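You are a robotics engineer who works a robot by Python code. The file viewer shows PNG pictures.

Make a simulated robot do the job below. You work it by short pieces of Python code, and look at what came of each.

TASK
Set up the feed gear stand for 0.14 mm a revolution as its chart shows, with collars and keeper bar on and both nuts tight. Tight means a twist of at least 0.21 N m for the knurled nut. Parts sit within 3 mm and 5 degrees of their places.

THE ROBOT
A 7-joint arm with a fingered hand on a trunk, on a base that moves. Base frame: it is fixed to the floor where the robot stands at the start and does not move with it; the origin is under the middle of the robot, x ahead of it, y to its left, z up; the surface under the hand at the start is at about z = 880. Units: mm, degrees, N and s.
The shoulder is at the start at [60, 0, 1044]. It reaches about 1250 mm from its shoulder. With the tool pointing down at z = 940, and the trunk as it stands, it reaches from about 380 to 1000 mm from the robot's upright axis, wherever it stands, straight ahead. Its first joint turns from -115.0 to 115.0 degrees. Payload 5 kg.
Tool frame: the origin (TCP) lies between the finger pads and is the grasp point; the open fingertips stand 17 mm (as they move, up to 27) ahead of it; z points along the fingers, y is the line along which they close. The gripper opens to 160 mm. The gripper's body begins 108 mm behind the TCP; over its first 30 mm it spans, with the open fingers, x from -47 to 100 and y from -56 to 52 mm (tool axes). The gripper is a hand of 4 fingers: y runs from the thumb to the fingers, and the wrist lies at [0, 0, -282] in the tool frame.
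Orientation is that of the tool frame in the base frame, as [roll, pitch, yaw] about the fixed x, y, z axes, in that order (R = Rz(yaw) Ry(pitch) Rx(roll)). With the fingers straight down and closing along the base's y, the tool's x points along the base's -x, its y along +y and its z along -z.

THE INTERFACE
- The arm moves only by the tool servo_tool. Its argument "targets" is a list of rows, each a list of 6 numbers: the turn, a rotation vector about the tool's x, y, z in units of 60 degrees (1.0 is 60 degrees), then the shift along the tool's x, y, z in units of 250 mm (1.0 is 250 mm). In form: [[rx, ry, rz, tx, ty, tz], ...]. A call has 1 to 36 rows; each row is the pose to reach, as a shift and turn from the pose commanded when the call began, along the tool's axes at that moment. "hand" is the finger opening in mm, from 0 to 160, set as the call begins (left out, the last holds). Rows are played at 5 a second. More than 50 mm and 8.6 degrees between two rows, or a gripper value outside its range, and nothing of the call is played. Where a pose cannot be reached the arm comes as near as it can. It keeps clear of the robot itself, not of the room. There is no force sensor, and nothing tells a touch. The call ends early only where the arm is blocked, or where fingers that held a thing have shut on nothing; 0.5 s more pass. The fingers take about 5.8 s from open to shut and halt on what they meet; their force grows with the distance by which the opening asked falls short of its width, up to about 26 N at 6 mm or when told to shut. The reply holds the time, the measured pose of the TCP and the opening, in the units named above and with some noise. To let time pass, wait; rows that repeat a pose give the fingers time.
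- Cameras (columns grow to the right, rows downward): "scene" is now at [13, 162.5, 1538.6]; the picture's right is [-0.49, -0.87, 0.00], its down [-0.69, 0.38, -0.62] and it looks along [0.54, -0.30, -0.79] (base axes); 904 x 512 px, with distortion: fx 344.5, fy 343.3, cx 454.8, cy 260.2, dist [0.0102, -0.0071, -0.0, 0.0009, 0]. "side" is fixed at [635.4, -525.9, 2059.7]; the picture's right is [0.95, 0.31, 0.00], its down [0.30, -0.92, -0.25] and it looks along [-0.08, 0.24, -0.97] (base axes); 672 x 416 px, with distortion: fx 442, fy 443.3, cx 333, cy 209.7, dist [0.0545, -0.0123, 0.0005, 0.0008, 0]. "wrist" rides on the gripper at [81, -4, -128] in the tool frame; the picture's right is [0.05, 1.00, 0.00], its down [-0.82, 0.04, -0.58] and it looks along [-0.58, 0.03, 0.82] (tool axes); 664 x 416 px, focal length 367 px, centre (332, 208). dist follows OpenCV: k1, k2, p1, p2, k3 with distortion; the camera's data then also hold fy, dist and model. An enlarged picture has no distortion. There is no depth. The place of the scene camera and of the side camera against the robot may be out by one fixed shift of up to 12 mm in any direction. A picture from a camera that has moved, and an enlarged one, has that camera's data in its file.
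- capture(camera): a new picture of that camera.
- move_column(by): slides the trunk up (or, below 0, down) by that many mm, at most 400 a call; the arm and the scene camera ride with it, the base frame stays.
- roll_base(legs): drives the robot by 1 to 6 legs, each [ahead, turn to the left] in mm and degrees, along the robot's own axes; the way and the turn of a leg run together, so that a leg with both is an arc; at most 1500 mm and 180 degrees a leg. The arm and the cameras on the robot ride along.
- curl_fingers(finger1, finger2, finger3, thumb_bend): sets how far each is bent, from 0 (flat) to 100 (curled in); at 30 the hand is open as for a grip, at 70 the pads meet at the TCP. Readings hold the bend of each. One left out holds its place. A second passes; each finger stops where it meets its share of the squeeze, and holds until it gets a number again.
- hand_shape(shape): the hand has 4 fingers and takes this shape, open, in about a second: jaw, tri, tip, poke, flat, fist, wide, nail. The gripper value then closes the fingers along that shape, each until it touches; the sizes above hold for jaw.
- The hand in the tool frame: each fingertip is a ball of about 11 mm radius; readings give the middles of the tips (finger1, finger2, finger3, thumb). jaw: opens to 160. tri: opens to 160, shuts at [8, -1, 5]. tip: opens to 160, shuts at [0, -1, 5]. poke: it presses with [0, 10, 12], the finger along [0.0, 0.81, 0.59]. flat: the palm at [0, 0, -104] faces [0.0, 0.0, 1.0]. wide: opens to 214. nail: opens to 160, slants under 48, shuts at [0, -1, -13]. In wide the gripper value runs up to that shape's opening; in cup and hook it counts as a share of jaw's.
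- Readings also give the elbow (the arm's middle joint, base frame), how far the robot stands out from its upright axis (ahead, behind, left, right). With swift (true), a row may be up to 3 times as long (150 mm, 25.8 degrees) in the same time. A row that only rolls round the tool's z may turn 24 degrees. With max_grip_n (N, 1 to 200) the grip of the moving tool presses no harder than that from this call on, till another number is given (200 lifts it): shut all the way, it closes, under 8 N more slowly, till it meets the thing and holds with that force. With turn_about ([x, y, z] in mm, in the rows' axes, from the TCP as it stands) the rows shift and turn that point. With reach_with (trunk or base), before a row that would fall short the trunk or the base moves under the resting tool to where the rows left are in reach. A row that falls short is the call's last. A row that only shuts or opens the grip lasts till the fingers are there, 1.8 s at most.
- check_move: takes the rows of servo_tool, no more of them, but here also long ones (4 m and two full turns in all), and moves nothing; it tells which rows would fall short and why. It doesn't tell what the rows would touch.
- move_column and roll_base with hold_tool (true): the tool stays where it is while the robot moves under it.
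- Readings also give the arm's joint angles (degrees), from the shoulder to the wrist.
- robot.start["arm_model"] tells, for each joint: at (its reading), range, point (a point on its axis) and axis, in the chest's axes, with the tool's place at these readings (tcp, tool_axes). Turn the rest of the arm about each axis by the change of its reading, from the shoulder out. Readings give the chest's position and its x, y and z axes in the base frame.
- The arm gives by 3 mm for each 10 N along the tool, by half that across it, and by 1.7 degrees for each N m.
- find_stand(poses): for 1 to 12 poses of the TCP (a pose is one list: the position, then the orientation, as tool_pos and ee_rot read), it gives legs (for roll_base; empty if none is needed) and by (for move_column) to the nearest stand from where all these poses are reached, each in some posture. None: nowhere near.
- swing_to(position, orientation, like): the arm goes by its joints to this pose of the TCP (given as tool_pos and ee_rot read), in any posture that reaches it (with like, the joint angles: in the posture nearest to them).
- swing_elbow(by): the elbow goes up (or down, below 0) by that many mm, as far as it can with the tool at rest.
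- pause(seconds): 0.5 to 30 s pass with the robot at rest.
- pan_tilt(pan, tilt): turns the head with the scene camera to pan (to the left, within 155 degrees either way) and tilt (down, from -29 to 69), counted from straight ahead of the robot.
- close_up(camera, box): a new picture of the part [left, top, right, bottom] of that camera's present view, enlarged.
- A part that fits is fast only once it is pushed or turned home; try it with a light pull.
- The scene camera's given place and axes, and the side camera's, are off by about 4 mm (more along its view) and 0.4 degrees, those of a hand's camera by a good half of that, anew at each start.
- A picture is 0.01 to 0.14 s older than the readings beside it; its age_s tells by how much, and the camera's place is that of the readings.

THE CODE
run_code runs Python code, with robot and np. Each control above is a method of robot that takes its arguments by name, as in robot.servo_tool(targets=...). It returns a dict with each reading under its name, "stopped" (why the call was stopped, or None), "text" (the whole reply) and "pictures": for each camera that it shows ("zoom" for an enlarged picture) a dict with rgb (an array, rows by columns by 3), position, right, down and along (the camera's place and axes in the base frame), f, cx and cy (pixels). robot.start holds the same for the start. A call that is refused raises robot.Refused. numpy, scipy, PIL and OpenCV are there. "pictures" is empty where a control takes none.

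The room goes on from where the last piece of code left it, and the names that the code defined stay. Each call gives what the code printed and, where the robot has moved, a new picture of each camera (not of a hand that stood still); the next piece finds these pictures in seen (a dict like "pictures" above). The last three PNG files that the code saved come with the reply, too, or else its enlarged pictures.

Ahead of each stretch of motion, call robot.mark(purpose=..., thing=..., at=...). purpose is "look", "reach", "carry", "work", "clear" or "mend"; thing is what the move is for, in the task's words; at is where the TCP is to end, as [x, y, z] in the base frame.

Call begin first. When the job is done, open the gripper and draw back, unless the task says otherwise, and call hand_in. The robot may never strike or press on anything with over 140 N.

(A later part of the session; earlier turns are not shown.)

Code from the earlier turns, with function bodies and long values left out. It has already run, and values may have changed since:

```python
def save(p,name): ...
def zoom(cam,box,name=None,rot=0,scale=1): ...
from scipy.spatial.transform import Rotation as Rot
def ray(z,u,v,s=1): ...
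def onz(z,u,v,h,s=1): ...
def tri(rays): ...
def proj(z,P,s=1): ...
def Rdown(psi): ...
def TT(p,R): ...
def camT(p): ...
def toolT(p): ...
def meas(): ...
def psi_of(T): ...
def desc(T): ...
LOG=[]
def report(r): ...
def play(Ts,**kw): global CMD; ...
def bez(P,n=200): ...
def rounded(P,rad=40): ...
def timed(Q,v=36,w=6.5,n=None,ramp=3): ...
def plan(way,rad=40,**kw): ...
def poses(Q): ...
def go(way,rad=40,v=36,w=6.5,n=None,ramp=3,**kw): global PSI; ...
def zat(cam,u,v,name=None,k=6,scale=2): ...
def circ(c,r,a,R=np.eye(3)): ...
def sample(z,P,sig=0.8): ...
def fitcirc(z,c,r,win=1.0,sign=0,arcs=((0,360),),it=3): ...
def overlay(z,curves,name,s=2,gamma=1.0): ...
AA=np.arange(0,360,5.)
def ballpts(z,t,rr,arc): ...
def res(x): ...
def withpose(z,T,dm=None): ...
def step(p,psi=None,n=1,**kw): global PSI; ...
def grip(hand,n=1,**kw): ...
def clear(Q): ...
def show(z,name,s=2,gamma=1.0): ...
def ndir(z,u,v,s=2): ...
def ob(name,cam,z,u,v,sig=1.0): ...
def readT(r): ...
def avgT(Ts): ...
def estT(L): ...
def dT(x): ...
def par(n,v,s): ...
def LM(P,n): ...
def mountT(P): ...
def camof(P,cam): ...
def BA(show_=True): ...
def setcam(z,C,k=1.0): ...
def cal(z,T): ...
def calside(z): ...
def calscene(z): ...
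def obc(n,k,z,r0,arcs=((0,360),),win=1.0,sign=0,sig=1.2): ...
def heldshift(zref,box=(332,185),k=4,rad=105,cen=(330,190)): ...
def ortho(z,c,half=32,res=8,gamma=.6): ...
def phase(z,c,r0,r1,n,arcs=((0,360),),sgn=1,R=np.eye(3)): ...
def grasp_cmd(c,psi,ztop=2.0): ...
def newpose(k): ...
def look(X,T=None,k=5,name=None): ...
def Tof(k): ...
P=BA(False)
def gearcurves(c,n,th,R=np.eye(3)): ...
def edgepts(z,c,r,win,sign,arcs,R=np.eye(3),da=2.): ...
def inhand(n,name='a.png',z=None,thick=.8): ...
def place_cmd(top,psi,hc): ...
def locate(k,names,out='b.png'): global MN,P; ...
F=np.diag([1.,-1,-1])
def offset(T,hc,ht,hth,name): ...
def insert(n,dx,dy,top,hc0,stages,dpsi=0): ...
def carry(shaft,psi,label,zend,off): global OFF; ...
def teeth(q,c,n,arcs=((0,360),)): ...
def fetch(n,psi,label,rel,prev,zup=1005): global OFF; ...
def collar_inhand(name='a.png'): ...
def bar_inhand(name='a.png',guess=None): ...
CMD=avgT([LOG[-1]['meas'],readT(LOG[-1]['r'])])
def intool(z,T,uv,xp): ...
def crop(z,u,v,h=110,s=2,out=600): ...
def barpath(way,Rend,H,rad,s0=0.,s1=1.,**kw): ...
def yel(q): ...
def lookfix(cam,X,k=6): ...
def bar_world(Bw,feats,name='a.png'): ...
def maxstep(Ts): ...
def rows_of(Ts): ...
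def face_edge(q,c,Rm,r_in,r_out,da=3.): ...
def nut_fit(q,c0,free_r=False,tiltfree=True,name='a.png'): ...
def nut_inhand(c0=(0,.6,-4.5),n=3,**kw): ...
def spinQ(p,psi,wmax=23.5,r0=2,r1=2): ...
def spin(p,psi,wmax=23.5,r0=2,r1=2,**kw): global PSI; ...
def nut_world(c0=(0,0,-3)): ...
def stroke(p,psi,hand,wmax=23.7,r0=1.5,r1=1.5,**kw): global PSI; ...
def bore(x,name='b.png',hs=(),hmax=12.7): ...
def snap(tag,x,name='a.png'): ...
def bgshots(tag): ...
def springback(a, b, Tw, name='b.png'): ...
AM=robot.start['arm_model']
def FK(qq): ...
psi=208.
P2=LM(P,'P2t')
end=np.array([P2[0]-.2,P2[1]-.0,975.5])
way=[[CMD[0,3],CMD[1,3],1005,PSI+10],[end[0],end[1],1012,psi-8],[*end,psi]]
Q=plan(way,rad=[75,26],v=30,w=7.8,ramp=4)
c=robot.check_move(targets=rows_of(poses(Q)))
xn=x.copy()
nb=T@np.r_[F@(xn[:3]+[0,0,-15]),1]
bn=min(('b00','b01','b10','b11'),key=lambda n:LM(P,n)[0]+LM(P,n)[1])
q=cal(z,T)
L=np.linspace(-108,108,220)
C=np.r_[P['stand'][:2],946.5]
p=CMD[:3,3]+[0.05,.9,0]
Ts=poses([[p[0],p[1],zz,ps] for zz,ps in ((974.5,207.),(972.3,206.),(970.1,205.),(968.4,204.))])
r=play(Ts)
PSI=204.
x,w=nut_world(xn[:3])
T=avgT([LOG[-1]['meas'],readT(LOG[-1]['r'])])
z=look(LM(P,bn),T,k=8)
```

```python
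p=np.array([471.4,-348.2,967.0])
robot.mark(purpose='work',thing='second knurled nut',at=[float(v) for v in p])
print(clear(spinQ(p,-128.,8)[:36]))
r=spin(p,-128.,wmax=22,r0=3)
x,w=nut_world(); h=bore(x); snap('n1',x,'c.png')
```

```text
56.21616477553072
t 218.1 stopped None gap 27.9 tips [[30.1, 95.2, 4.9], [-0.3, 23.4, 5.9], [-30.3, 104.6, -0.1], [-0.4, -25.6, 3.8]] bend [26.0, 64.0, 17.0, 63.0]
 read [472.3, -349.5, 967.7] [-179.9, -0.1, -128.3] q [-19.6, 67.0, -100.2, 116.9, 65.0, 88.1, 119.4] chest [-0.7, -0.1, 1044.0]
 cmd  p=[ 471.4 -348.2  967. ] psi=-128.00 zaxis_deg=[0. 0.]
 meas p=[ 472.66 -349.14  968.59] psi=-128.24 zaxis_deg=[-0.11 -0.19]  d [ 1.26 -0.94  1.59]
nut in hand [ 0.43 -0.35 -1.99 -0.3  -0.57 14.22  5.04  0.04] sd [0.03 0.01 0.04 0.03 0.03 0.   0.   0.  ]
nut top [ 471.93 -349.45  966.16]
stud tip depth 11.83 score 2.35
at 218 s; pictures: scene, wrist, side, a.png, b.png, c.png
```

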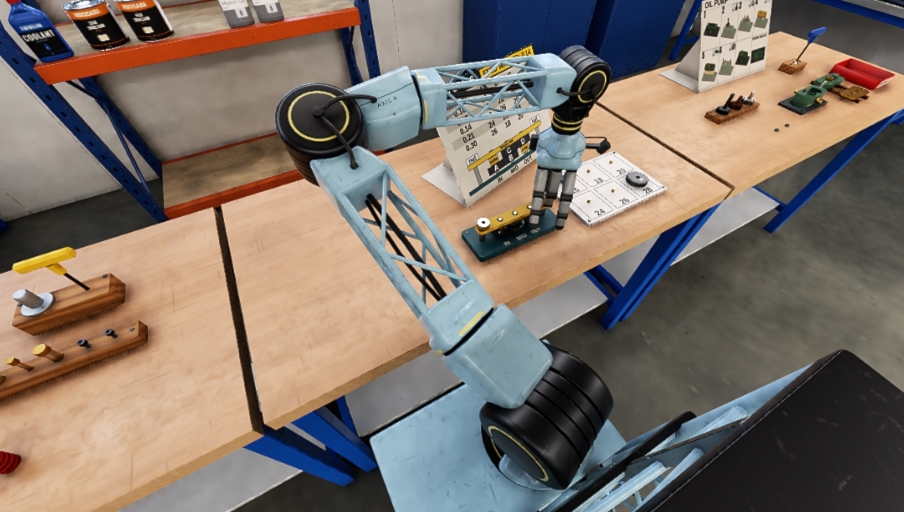

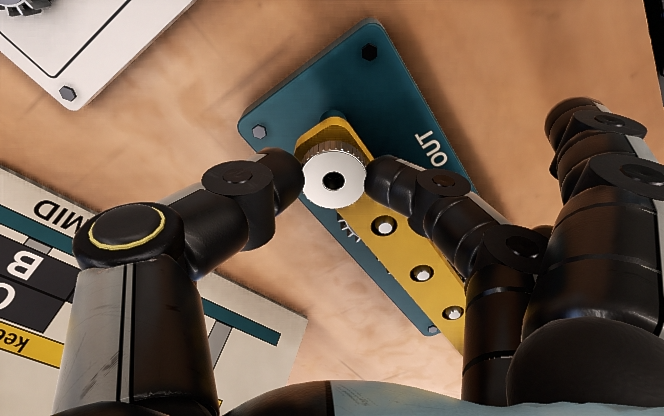

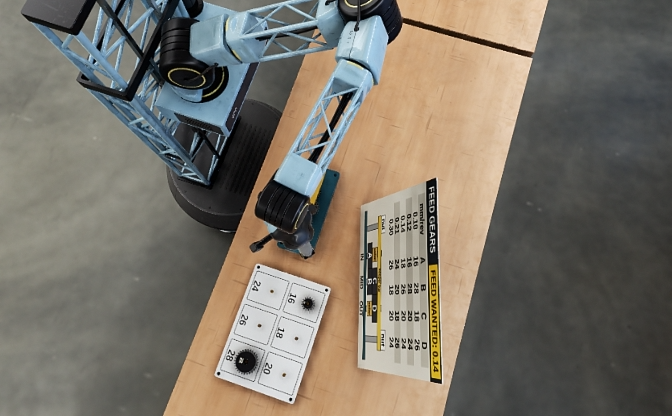

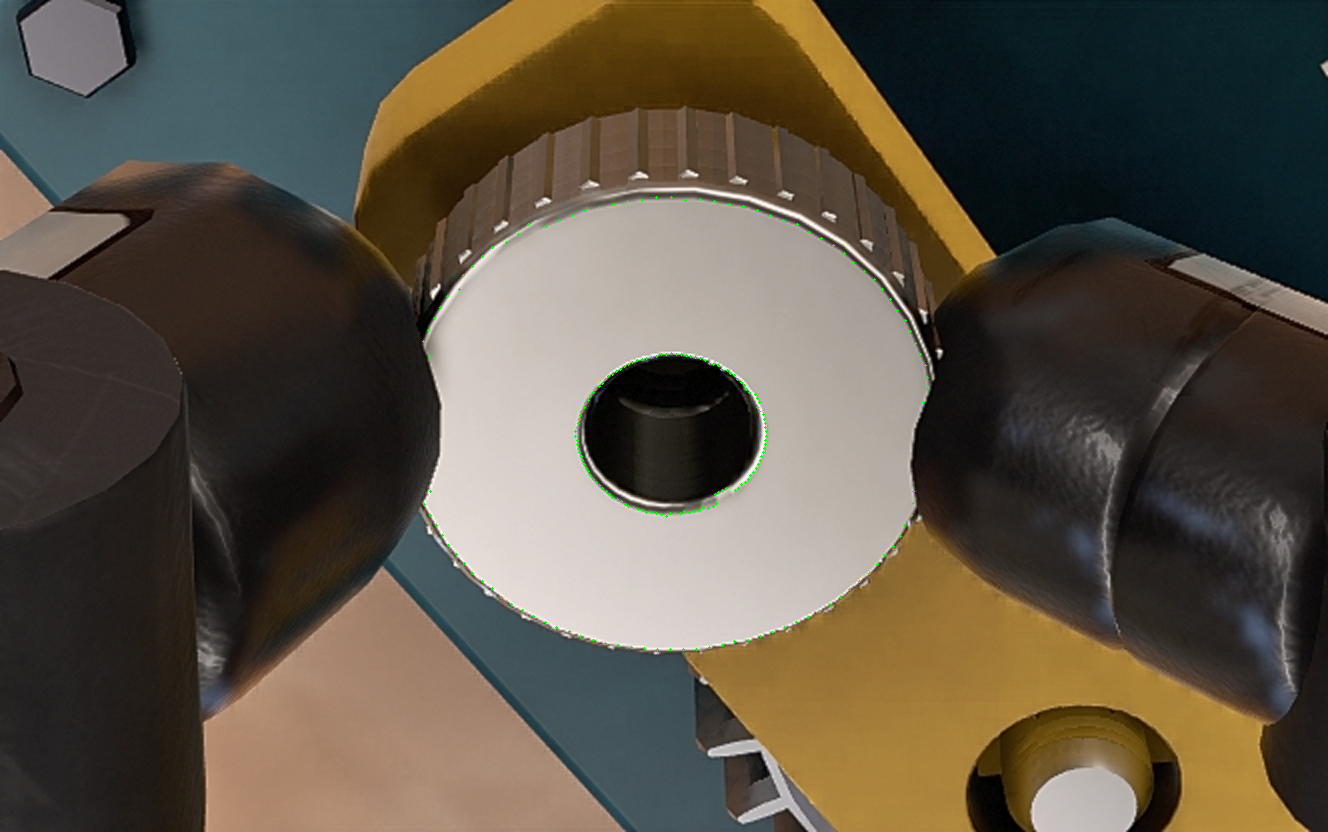

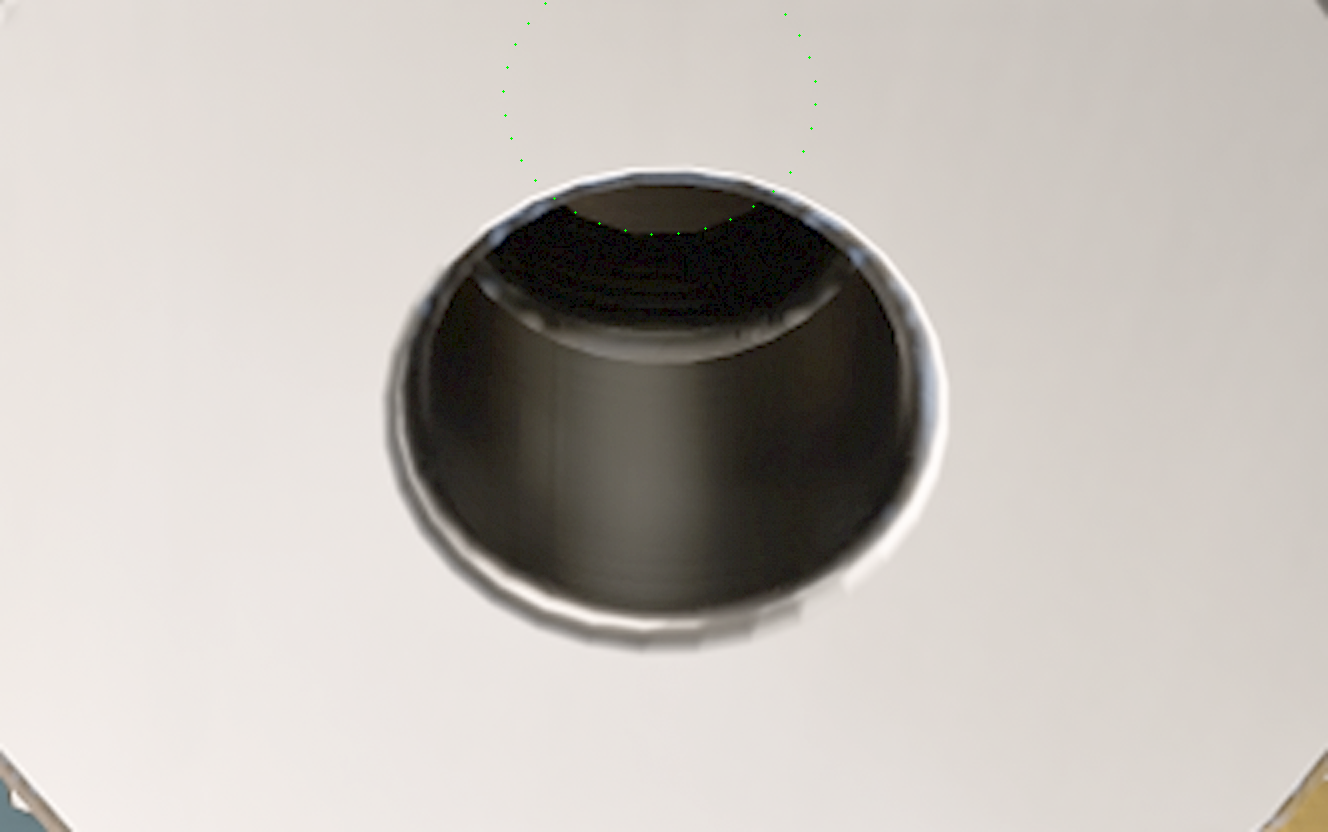

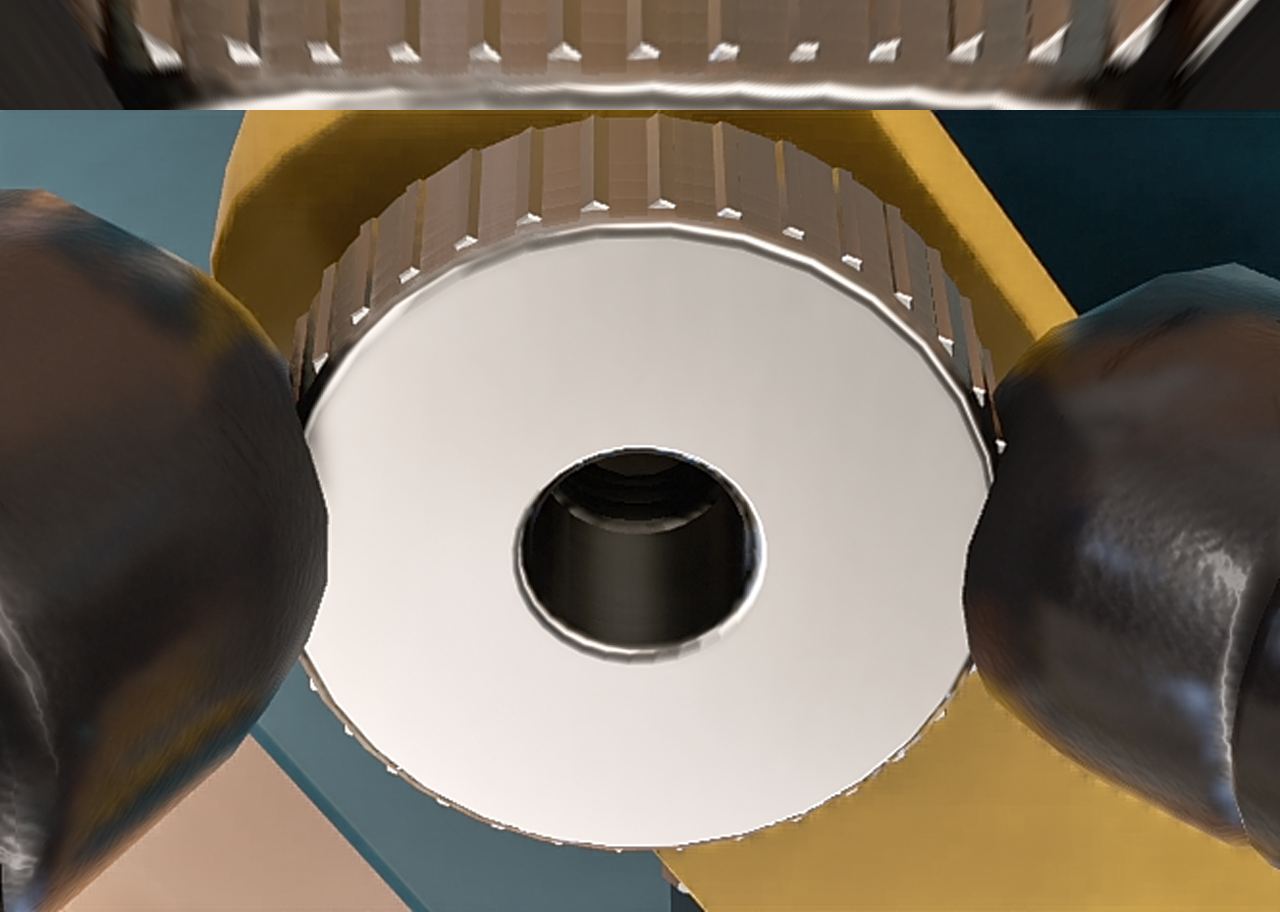

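```python
print([ (L['r']['time'],L['r']['elbow']) for L in LOG[-3:]])
def chain(qq):
    T=np.eye(4); ax=[];pt=[]
    for a,p_,q0,qi in zip(AM['axis'],AM['point'],AM['at'],qq):
        a=np.array(a)/np.linalg.norm(a); ax.append(T[:3,:3]@a); pt.append((T@np.r_[p_,1])[:3]); Rm=Rot.from_rotvec(a*np.radians(qi-q0)).as_matrix(); T=T@TT(np.array(p_)-Rm@p_,Rm)
    T=T@TT(AM['tcp'],np.array(AM['tool_axes']).T)
    J=np.array([np.r_[np.cross(a,T[:3,3]-p_)/1000,a] for a,p_ in zip(ax,pt)]).T
    return J,np.array(pt)
def simyaw(q0,dpsi,W=np.ones(7)):
    qq=np.array(q0,float); n=int(abs(dpsi))
    for i in range(n):
        J,_=chain(qq); qq+=W*(np.linalg.pinv(J*W)@np.r_[0,0,0,0,0,dpsi/n])
    return qq,chain(qq)[1][3]+[0,0,1044]
q0=LOG[-2]['r']['joint angles']
print('P1',simyaw([3.9,4.5,-18.6,129.7,2.0,45.9,-161.9],-332))
for d in (-100,-200,-270,-332,-360,-385,-410): print(d,*simyaw(q0,d))
print(LOG[-1]['r']['joint angles'])
```

```text
[(213.0, [230.9, -47.0, 1512.9]), (214.1, [235.2, -45.3, 1513.7]), (218.1, [503.8, 112.1, 1247.4])]
P1 (array([-19.68,   5.8 , -43.53, 129.69,   5.66,  46.1 , 166.32]), array([ 146.85,   -0.53, 1537.57]))
-100 [-11.07  24.97 -62.46 116.64  26.97  54.31 -79.88] [ 291.91    6.31 1488.18]
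-200 [-20.41  43.33 -83.93 116.35  47.5   67.42   1.31] [ 399.07   80.35 1404.08]
-270 [-20.71  57.17 -94.02 116.49  58.71  79.41  61.66] [ 466.01  107.45 1317.23]
-332 [ -19.37   67.58 -100.79  116.7    65.57   89.12  118.29] [ 506.45  111.97 1241.91]
-360 [ -18.53   71.69 -103.41  116.76   67.97   93.09  144.55] [ 519.64  109.76 1210.43]
-385 [ -17.7    75.06 -105.58  116.76   69.81   96.45  168.26] [ 529.21  106.07 1183.99]
-410 [ -16.8    78.16 -107.6   116.72   71.43   99.63  192.17] [ 536.99  101.02 1159.26]
[-19.6, 67.0, -100.2, 116.9, 65.0, 88.1, 119.4]
at 218 s; pictures: none, as the robot has not moved
```

```python
r=spin(np.array([471.4,-348.2,966.9]),-178.,wmax=20,r0=1.5,r1=1.5)
r=stroke(np.array([471.4,-348.3,967.0]),204.,36)
x,w=nut_world((0,0,-2)); h=bore(x,'c.png')
assert abs(x[0])<1.6 and abs(x[1])<1.6 and not r['stopped']
r=stroke(np.array([471.4,-348.3,966.0]),-178.,0,max_grip_n=9)
x,w=nut_world((0,0,-2)); h=bore(x); snap('n2',x,'a.png'); print(r['elbow'])
```

```text
t 219.3 stopped None gap 28.1 tips [[30.1, 95.2, 4.9], [-0.3, 23.4, 5.9], [-30.3, 104.6, -0.1], [-0.4, -25.6, 3.8]] bend [26.0, 64.0, 17.0, 63.0]
 read [472.5, -349.3, 967.4] [-179.9, -0.2, -178.1] q [-18.1, 73.6, -104.3, 116.8, 68.7, 94.7, 166.6] chest [-0.9, -0.1, 1043.6]
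 cmd  p=[ 471.4 -348.2  966.9] psi=-178.00 zaxis_deg=[0. 0.]
 meas p=[ 471.51 -349.4   969.05] psi=-178.14 zaxis_deg=[-0.1  -0.15]  d [ 0.11 -1.2   2.15]
t 225.1 stopped None gap 37.3 tips [[29.7, 125.4, -15.9], [0.5, 28.0, 6.1], [-29.9, 123.5, -15.4], [1.0, -31.1, 3.4]] bend [1.0, 61.0, 2.0, 60.0]
 read [470.4, -347.3, 966.4] [-179.8, 0.1, -155.8] q [7.2, 17.2, -38.4, 117.1, 13.9, 50.0, -167.5] chest [-0.6, 0.3, 1045.4]
 cmd  p=[ 471.4 -348.3  967. ] psi=-156.00 zaxis_deg=[0. 0.]
 meas p=[ 472.41 -348.89  967.07] psi=-155.77 zaxis_deg=[0.13 0.01]  d [ 1.01 -0.59  0.07]
rows 19
nut in hand [ 0.77  0.29 -0.54 -0.28 -0.67 14.22  4.99  0.04] sd [0.   0.   0.01 0.01 0.01 0.   0.   0.  ]
nut top [ 470.83 -348.68  966.19]
stud tip depth 11.6 score 3.16
t 230.5 stopped None gap 26.8 tips [[30.0, 94.3, 5.3], [0.1, 23.0, 6.1], [-29.9, 99.5, 2.5], [-0.3, -24.6, 2.5]] bend [27.0, 64.0, 23.0, 63.0]
 read [471.4, -347.4, 965.8] [-179.8, 0.0, -178.3] q [-18.2, 74.0, -104.3, 117.1, 69.2, 94.7, 166.5] chest [-0.6, 0.4, 1045.0]
 cmd  p=[ 471.4 -348.3  966. ] psi=-178.00 zaxis_deg=[0. 0.]
 meas p=[ 471.27 -348.34  965.93] psi=-178.35 zaxis_deg=[-0.04 -0.17]  d [-0.13 -0.04 -0.07]
rows 19
nut in hand [ 0.25 -0.05 -1.46 -0.1  -0.06 14.22  5.01  0.03] sd [0.01 0.   0.01 0.01 0.01 0.   0.   0.  ]
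nut top [ 471.08 -347.84  964.41]
stud tip depth 10.2 score 6.07
[527.8, 109.1, 1193.9]
at 231 s; pictures: scene, wrist, side, c.png, b.png, a.png
```

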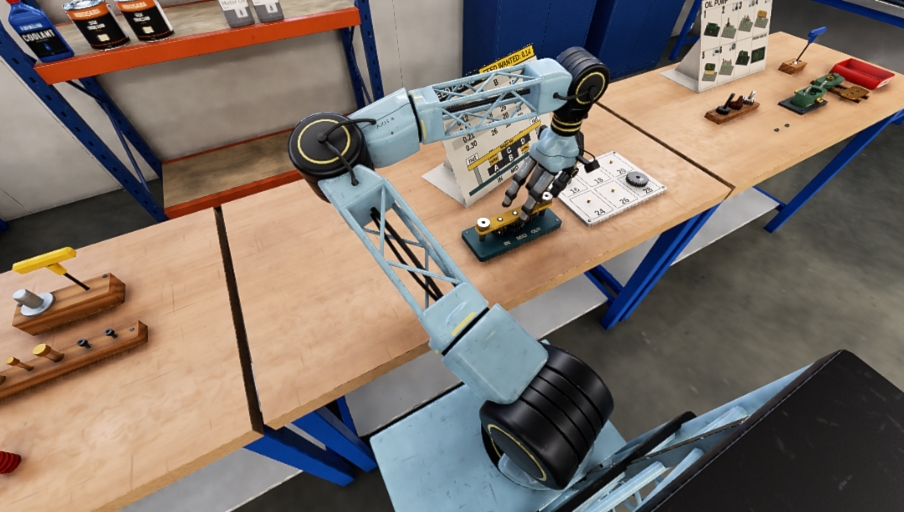

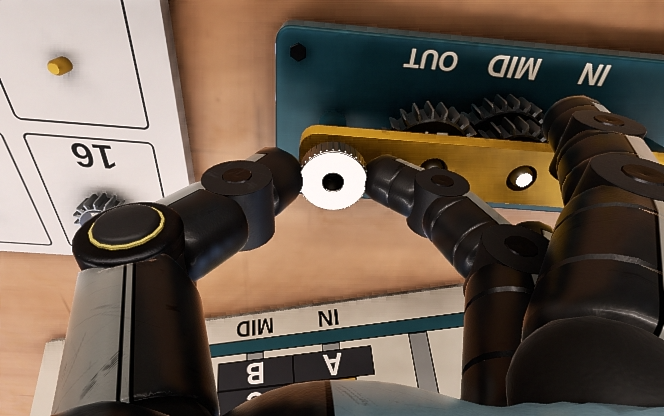

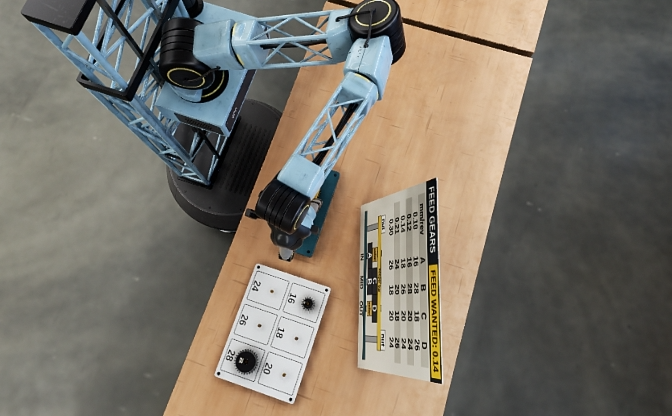

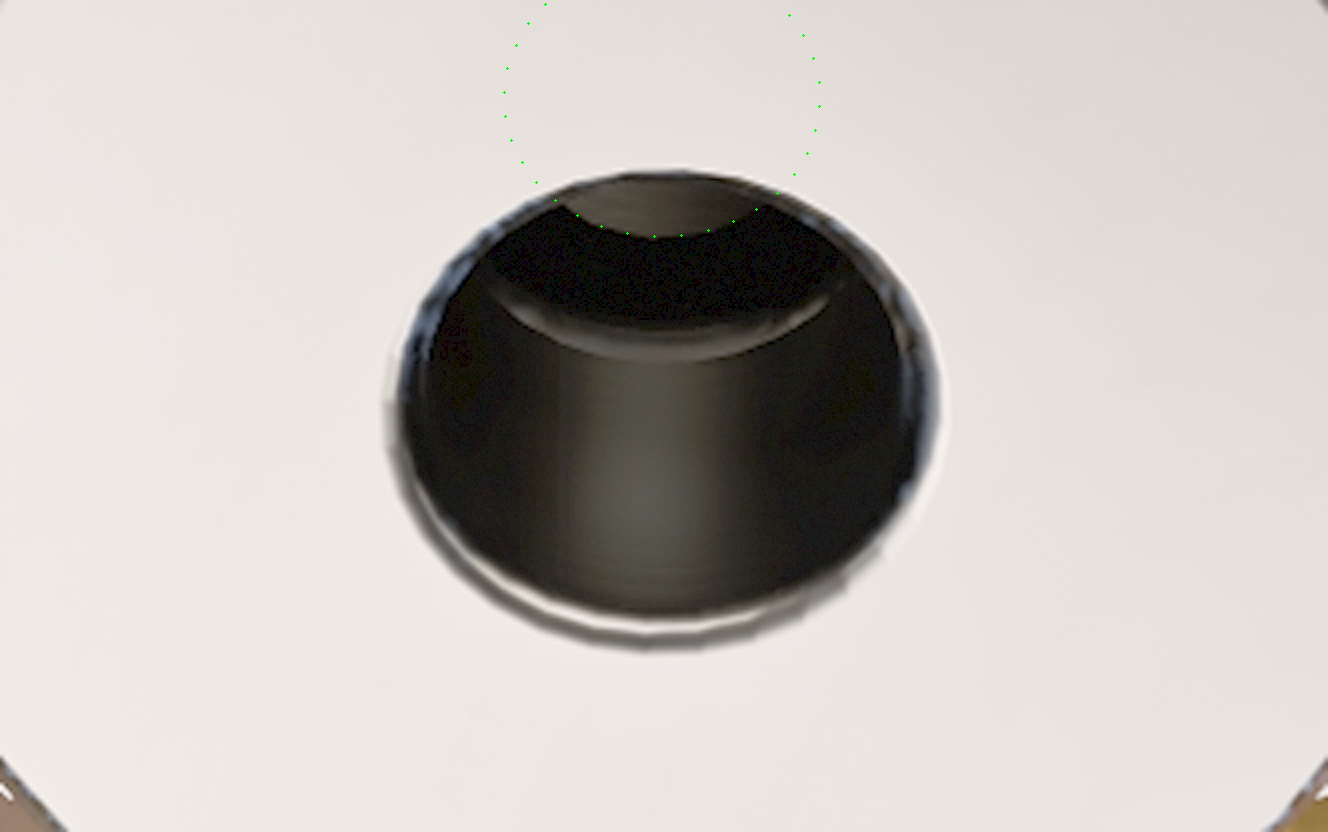

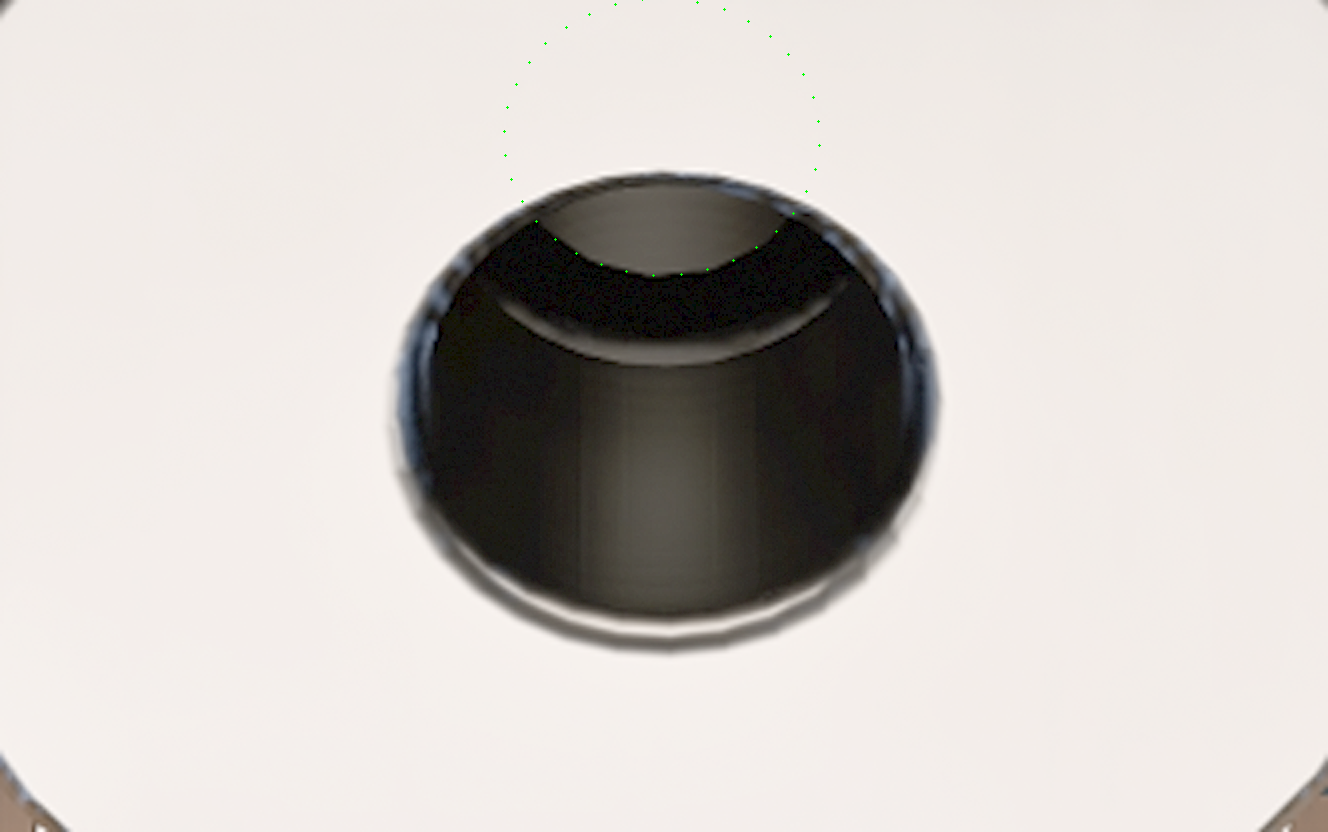

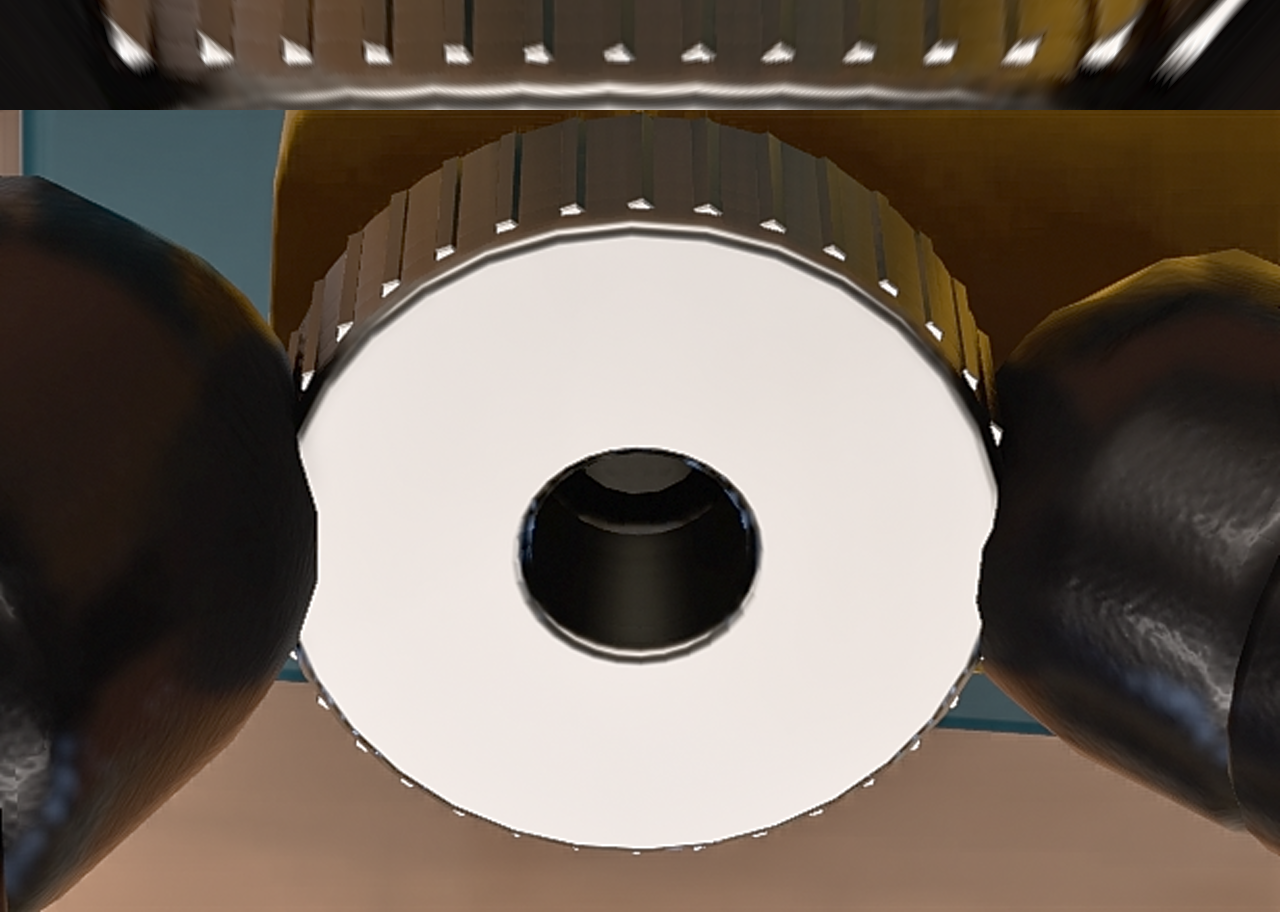

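```python
r=stroke(np.array([471.25,-348.4,966.6]),205.,36)
x,w=nut_world((0,0,-2)); h=bore(x,'c.png')
assert abs(x[0])<1.6 and abs(x[1])<1.6 and not r['stopped']
r=stroke(np.array([471.25,-348.4,965.8]),-180.,0,max_grip_n=9)
x,w=nut_world((0,0,-2)); h=bore(x,hs=(8.9,)); snap('n3',x,'a.png'); print(r['elbow'])
```

```text
t 236.1 stopped None gap 35.8 tips [[30.3, 125.0, -16.0], [0.2, 27.7, 5.8], [-29.6, 124.1, -14.5], [-0.5, -29.9, 3.8]] bend [1.0, 61.0, 2.0, 61.0]
 read [471.4, -348.2, 965.5] [-179.8, 0.0, -154.9] q [8.2, 16.9, -37.2, 117.1, 13.2, 49.9, -167.9] chest [-0.3, -1.0, 1043.5]
 cmd  p=[ 471.25 -348.4   966.6 ] psi=-155.00 zaxis_deg=[0. 0.]
 meas p=[ 470.38 -348.1   966.36] psi=-154.74 zaxis_deg=[ 0.06 -0.17]  d [-0.87  0.3  -0.24]
rows 19
nut in hand [ 0.24 -0.2  -1.16 -0.29 -0.55 14.22  5.    0.04] sd [0.01 0.   0.01 0.02 0.01 0.   0.   0.  ]
nut top [ 470.59 -348.08  964.77]
stud tip depth 10.18 score 6.01
t 241.4 stopped None gap 24.9 tips [[29.7, 99.1, 3.1], [-0.2, 22.5, 6.4], [-29.8, 94.2, 4.4], [-0.1, -24.7, 3.5]] bend [23.0, 64.0, 28.0, 63.0]
 read [470.4, -348.0, 965.3] [179.6, 0.0, 179.8] q [-17.8, 74.2, -104.5, 117.0, 69.4, 95.6, 167.9] chest [-0.4, -1.1, 1043.5]
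 cmd  p=[ 471.25 -348.4   965.8 ] psi=-180.00 zaxis_deg=[0. 0.]
 meas p=[ 470.66 -348.27  965.23] psi=179.99 zaxis_deg=[0.07 0.29]  d [-0.59  0.13 -0.57]
rows 19
nut in hand [ 0.02  0.05 -2.44  0.43 -0.13 14.22  5.01  0.03] sd [0.01 0.   0.02 0.01 0.02 0.   0.   0.  ]
nut top [ 470.52 -348.17  962.82]
stud tip depth 6.8 score 5.59
[527.7, 106.8, 1188.3]
at 241 s; pictures: scene, wrist, side, c.png, b.png, a.png
```

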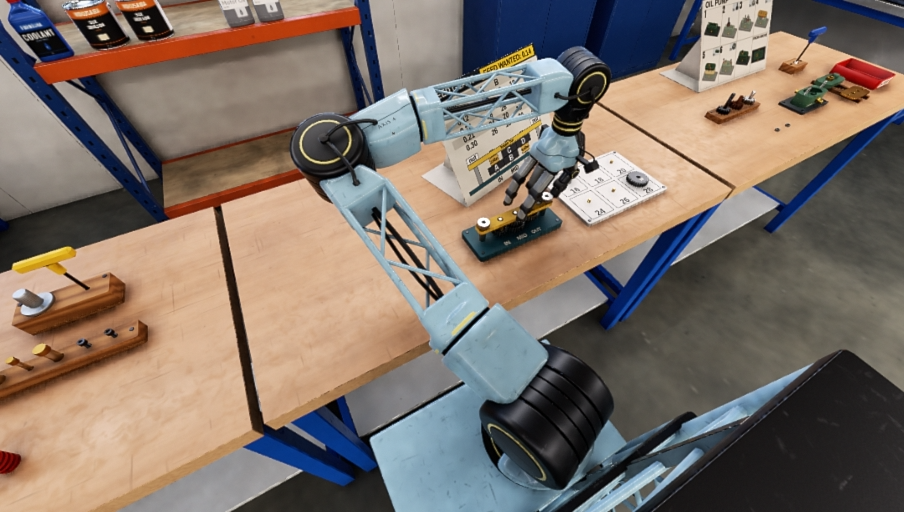

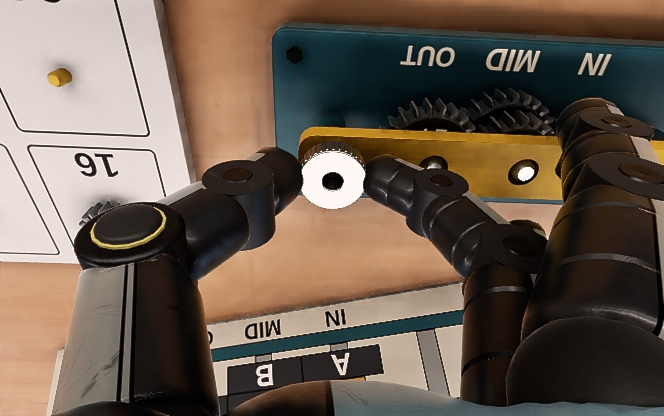

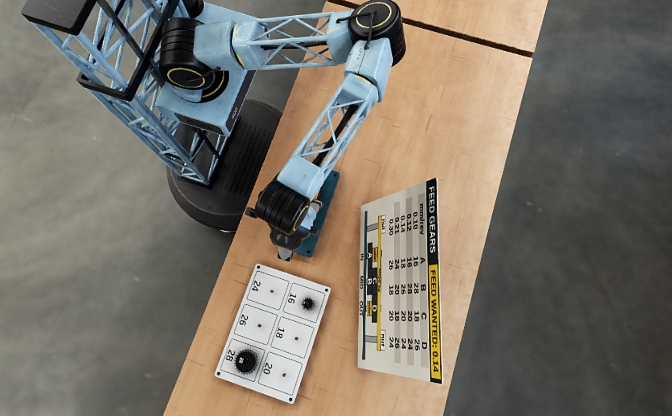

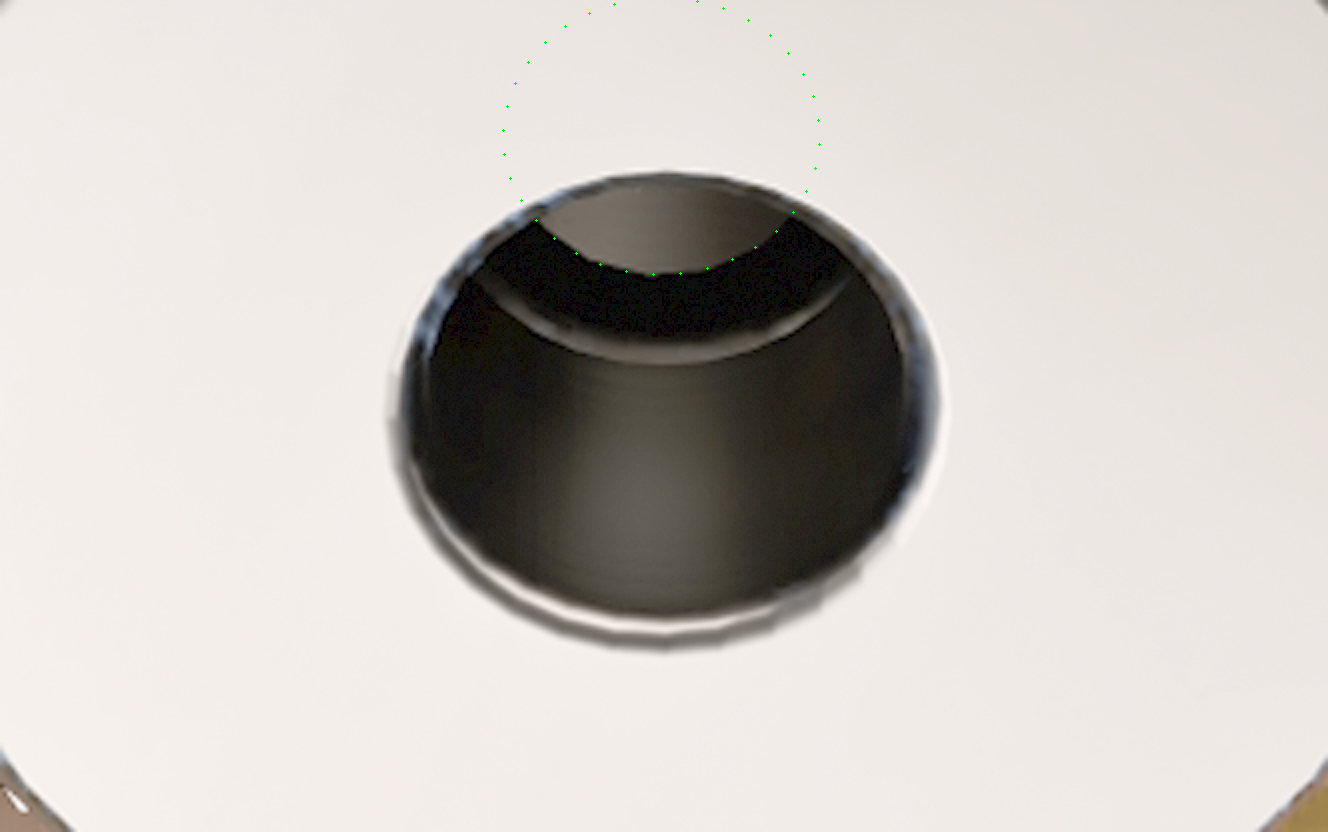

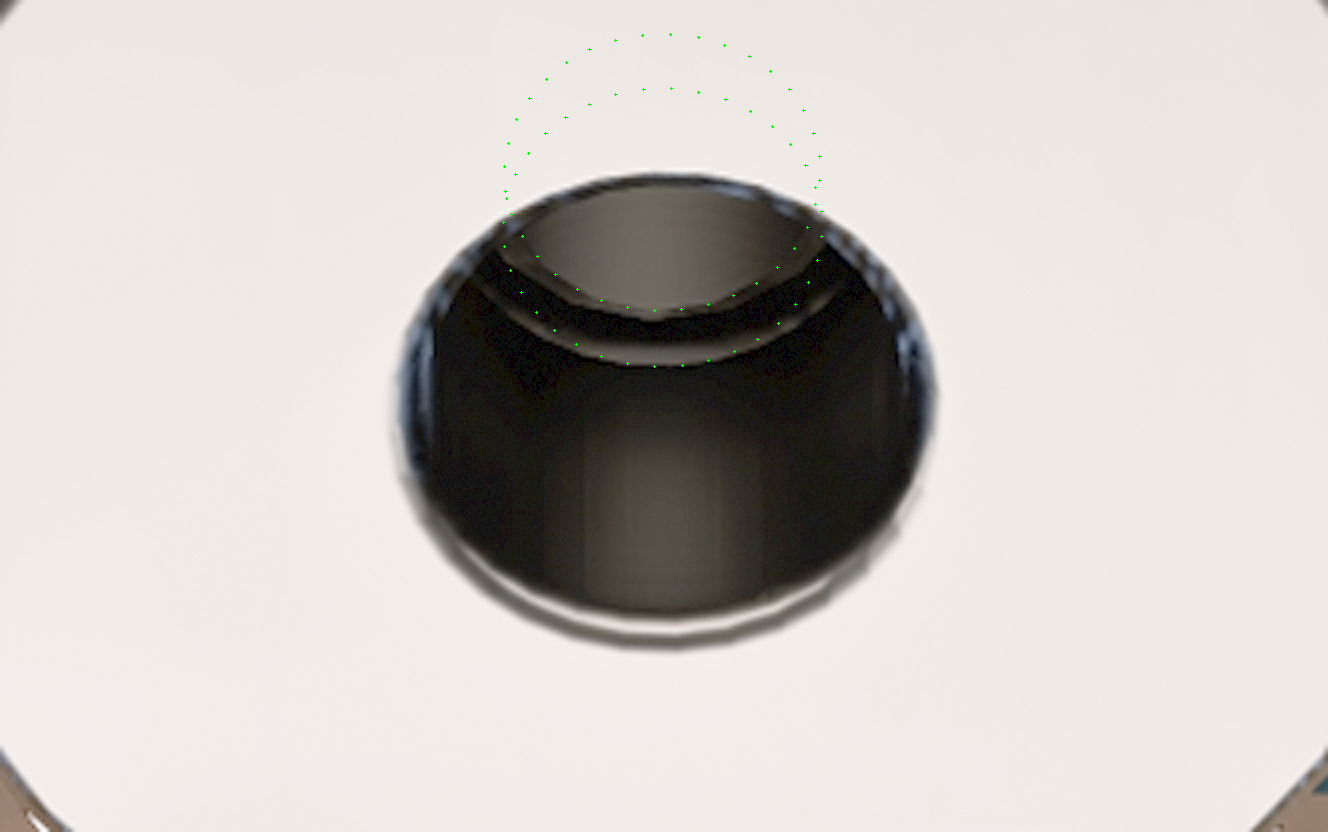

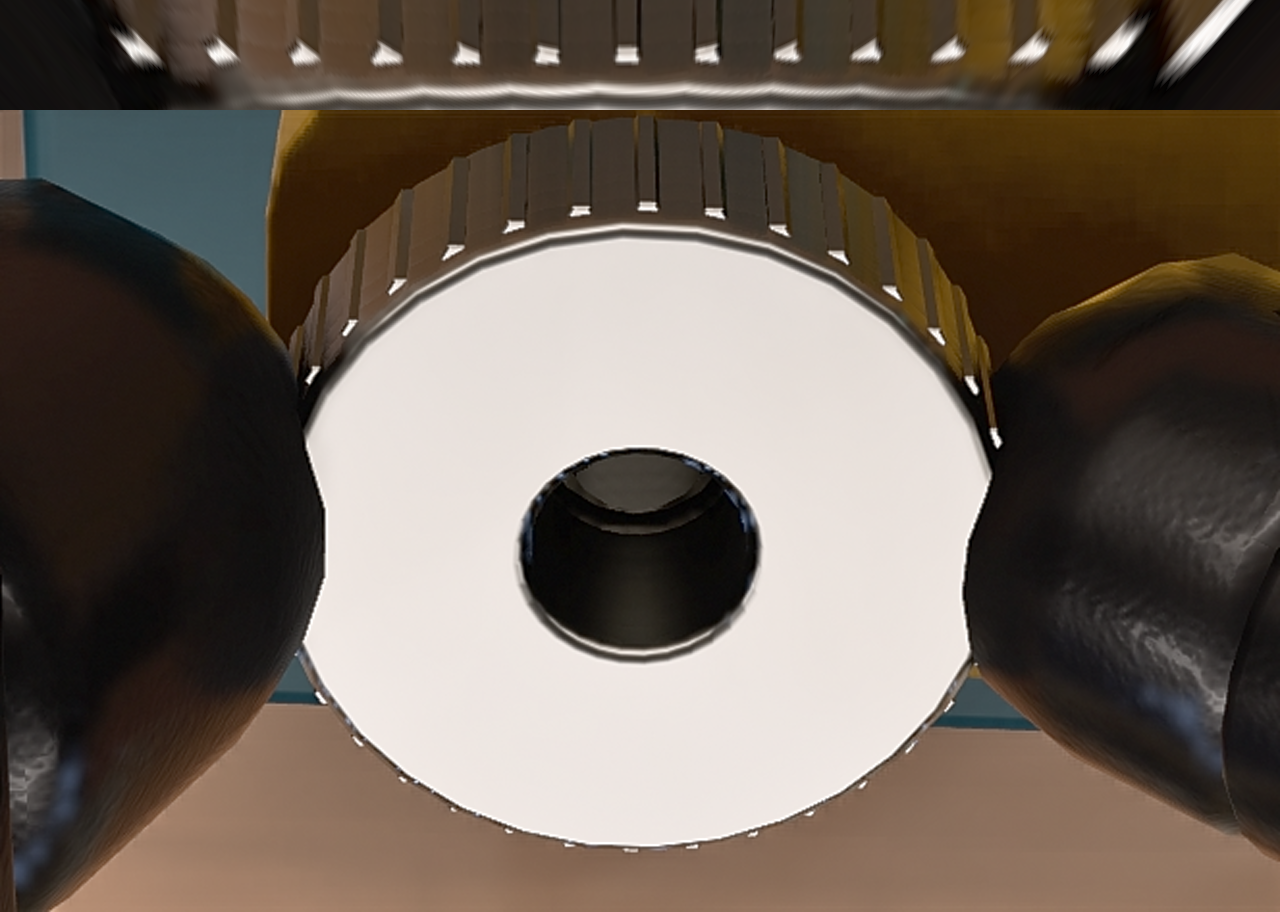

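```python
r=stroke(np.array([471.3,-348.4,966.2]),205.,36)
x,w=nut_world((0,0,-2.5)); snap('m4',x,'c.png')
assert abs(x[0])<1.6 and abs(x[1])<1.6 and not r['stopped']
r=stroke(np.array([471.3,-348.4,965.6]),-180.,0,max_grip_n=9)
x,w=nut_world((0,0,-3)); h=bore(x,hs=(7.55,)); snap('n4',x,'a.png'); print(r['elbow'])
```

```text
t 247.0 stopped None gap 36.6 tips [[29.9, 123.8, -16.2], [0.0, 28.9, 6.2], [-29.8, 125.1, -15.1], [-0.4, -30.9, 3.7]] bend [2.0, 61.0, 1.0, 61.0]
 read [470.0, -348.9, 966.1] [-179.9, 0.0, -154.8] q [8.0, 17.1, -37.5, 117.0, 13.6, 50.0, -168.2] chest [-0.6, -0.4, 1045.2]
 cmd  p=[ 471.3 -348.4  966.2] psi=-155.00 zaxis_deg=[0. 0.]
 meas p=[ 471.46 -349.13  967.31] psi=-154.93 zaxis_deg=[ 0.13 -0.08]  d [ 0.16 -0.73  1.11]
rows 19
nut in hand [ 0.51 -1.21 -2.58 -0.25 -0.83 14.22  4.99  0.04] sd [0.03 0.   0.06 0.01 0.04 0.   0.   0.  ]
nut top [ 469.76 -348.14  964.12]
t 252.4 stopped None gap 27.4 tips [[29.6, 94.6, 4.7], [-0.2, 22.4, 5.6], [-29.5, 94.8, 4.4], [-0.1, -24.8, 3.8]] bend [26.0, 64.0, 26.0, 63.0]
 read [470.7, -347.6, 966.0] [179.9, 0.0, 179.9] q [-17.8, 74.5, -104.7, 117.0, 69.5, 95.6, 168.0] chest [0.6, 0.3, 1044.2]
 cmd  p=[ 471.3 -348.4  965.6] psi=-180.00 zaxis_deg=[0. 0.]
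 meas p=[ 471.67 -348.77  965.84] psi=179.87 zaxis_deg=[ 0.03 -0.04]  d [ 0.37 -0.37  0.24]
rows 19
nut in hand [ 0.16 -0.22 -3.46  0.22 -0.11 14.22  5.01  0.03] sd [0.01 0.   0.02 0.01 0.04 0.   0.   0.  ]
nut top [ 471.03 -347.97  962.46]
stud tip depth 7.68 score 7.23
[529.1, 111.1, 1188.5]
at 252 s; pictures: scene, wrist, side, c.png, b.png, a.png
```

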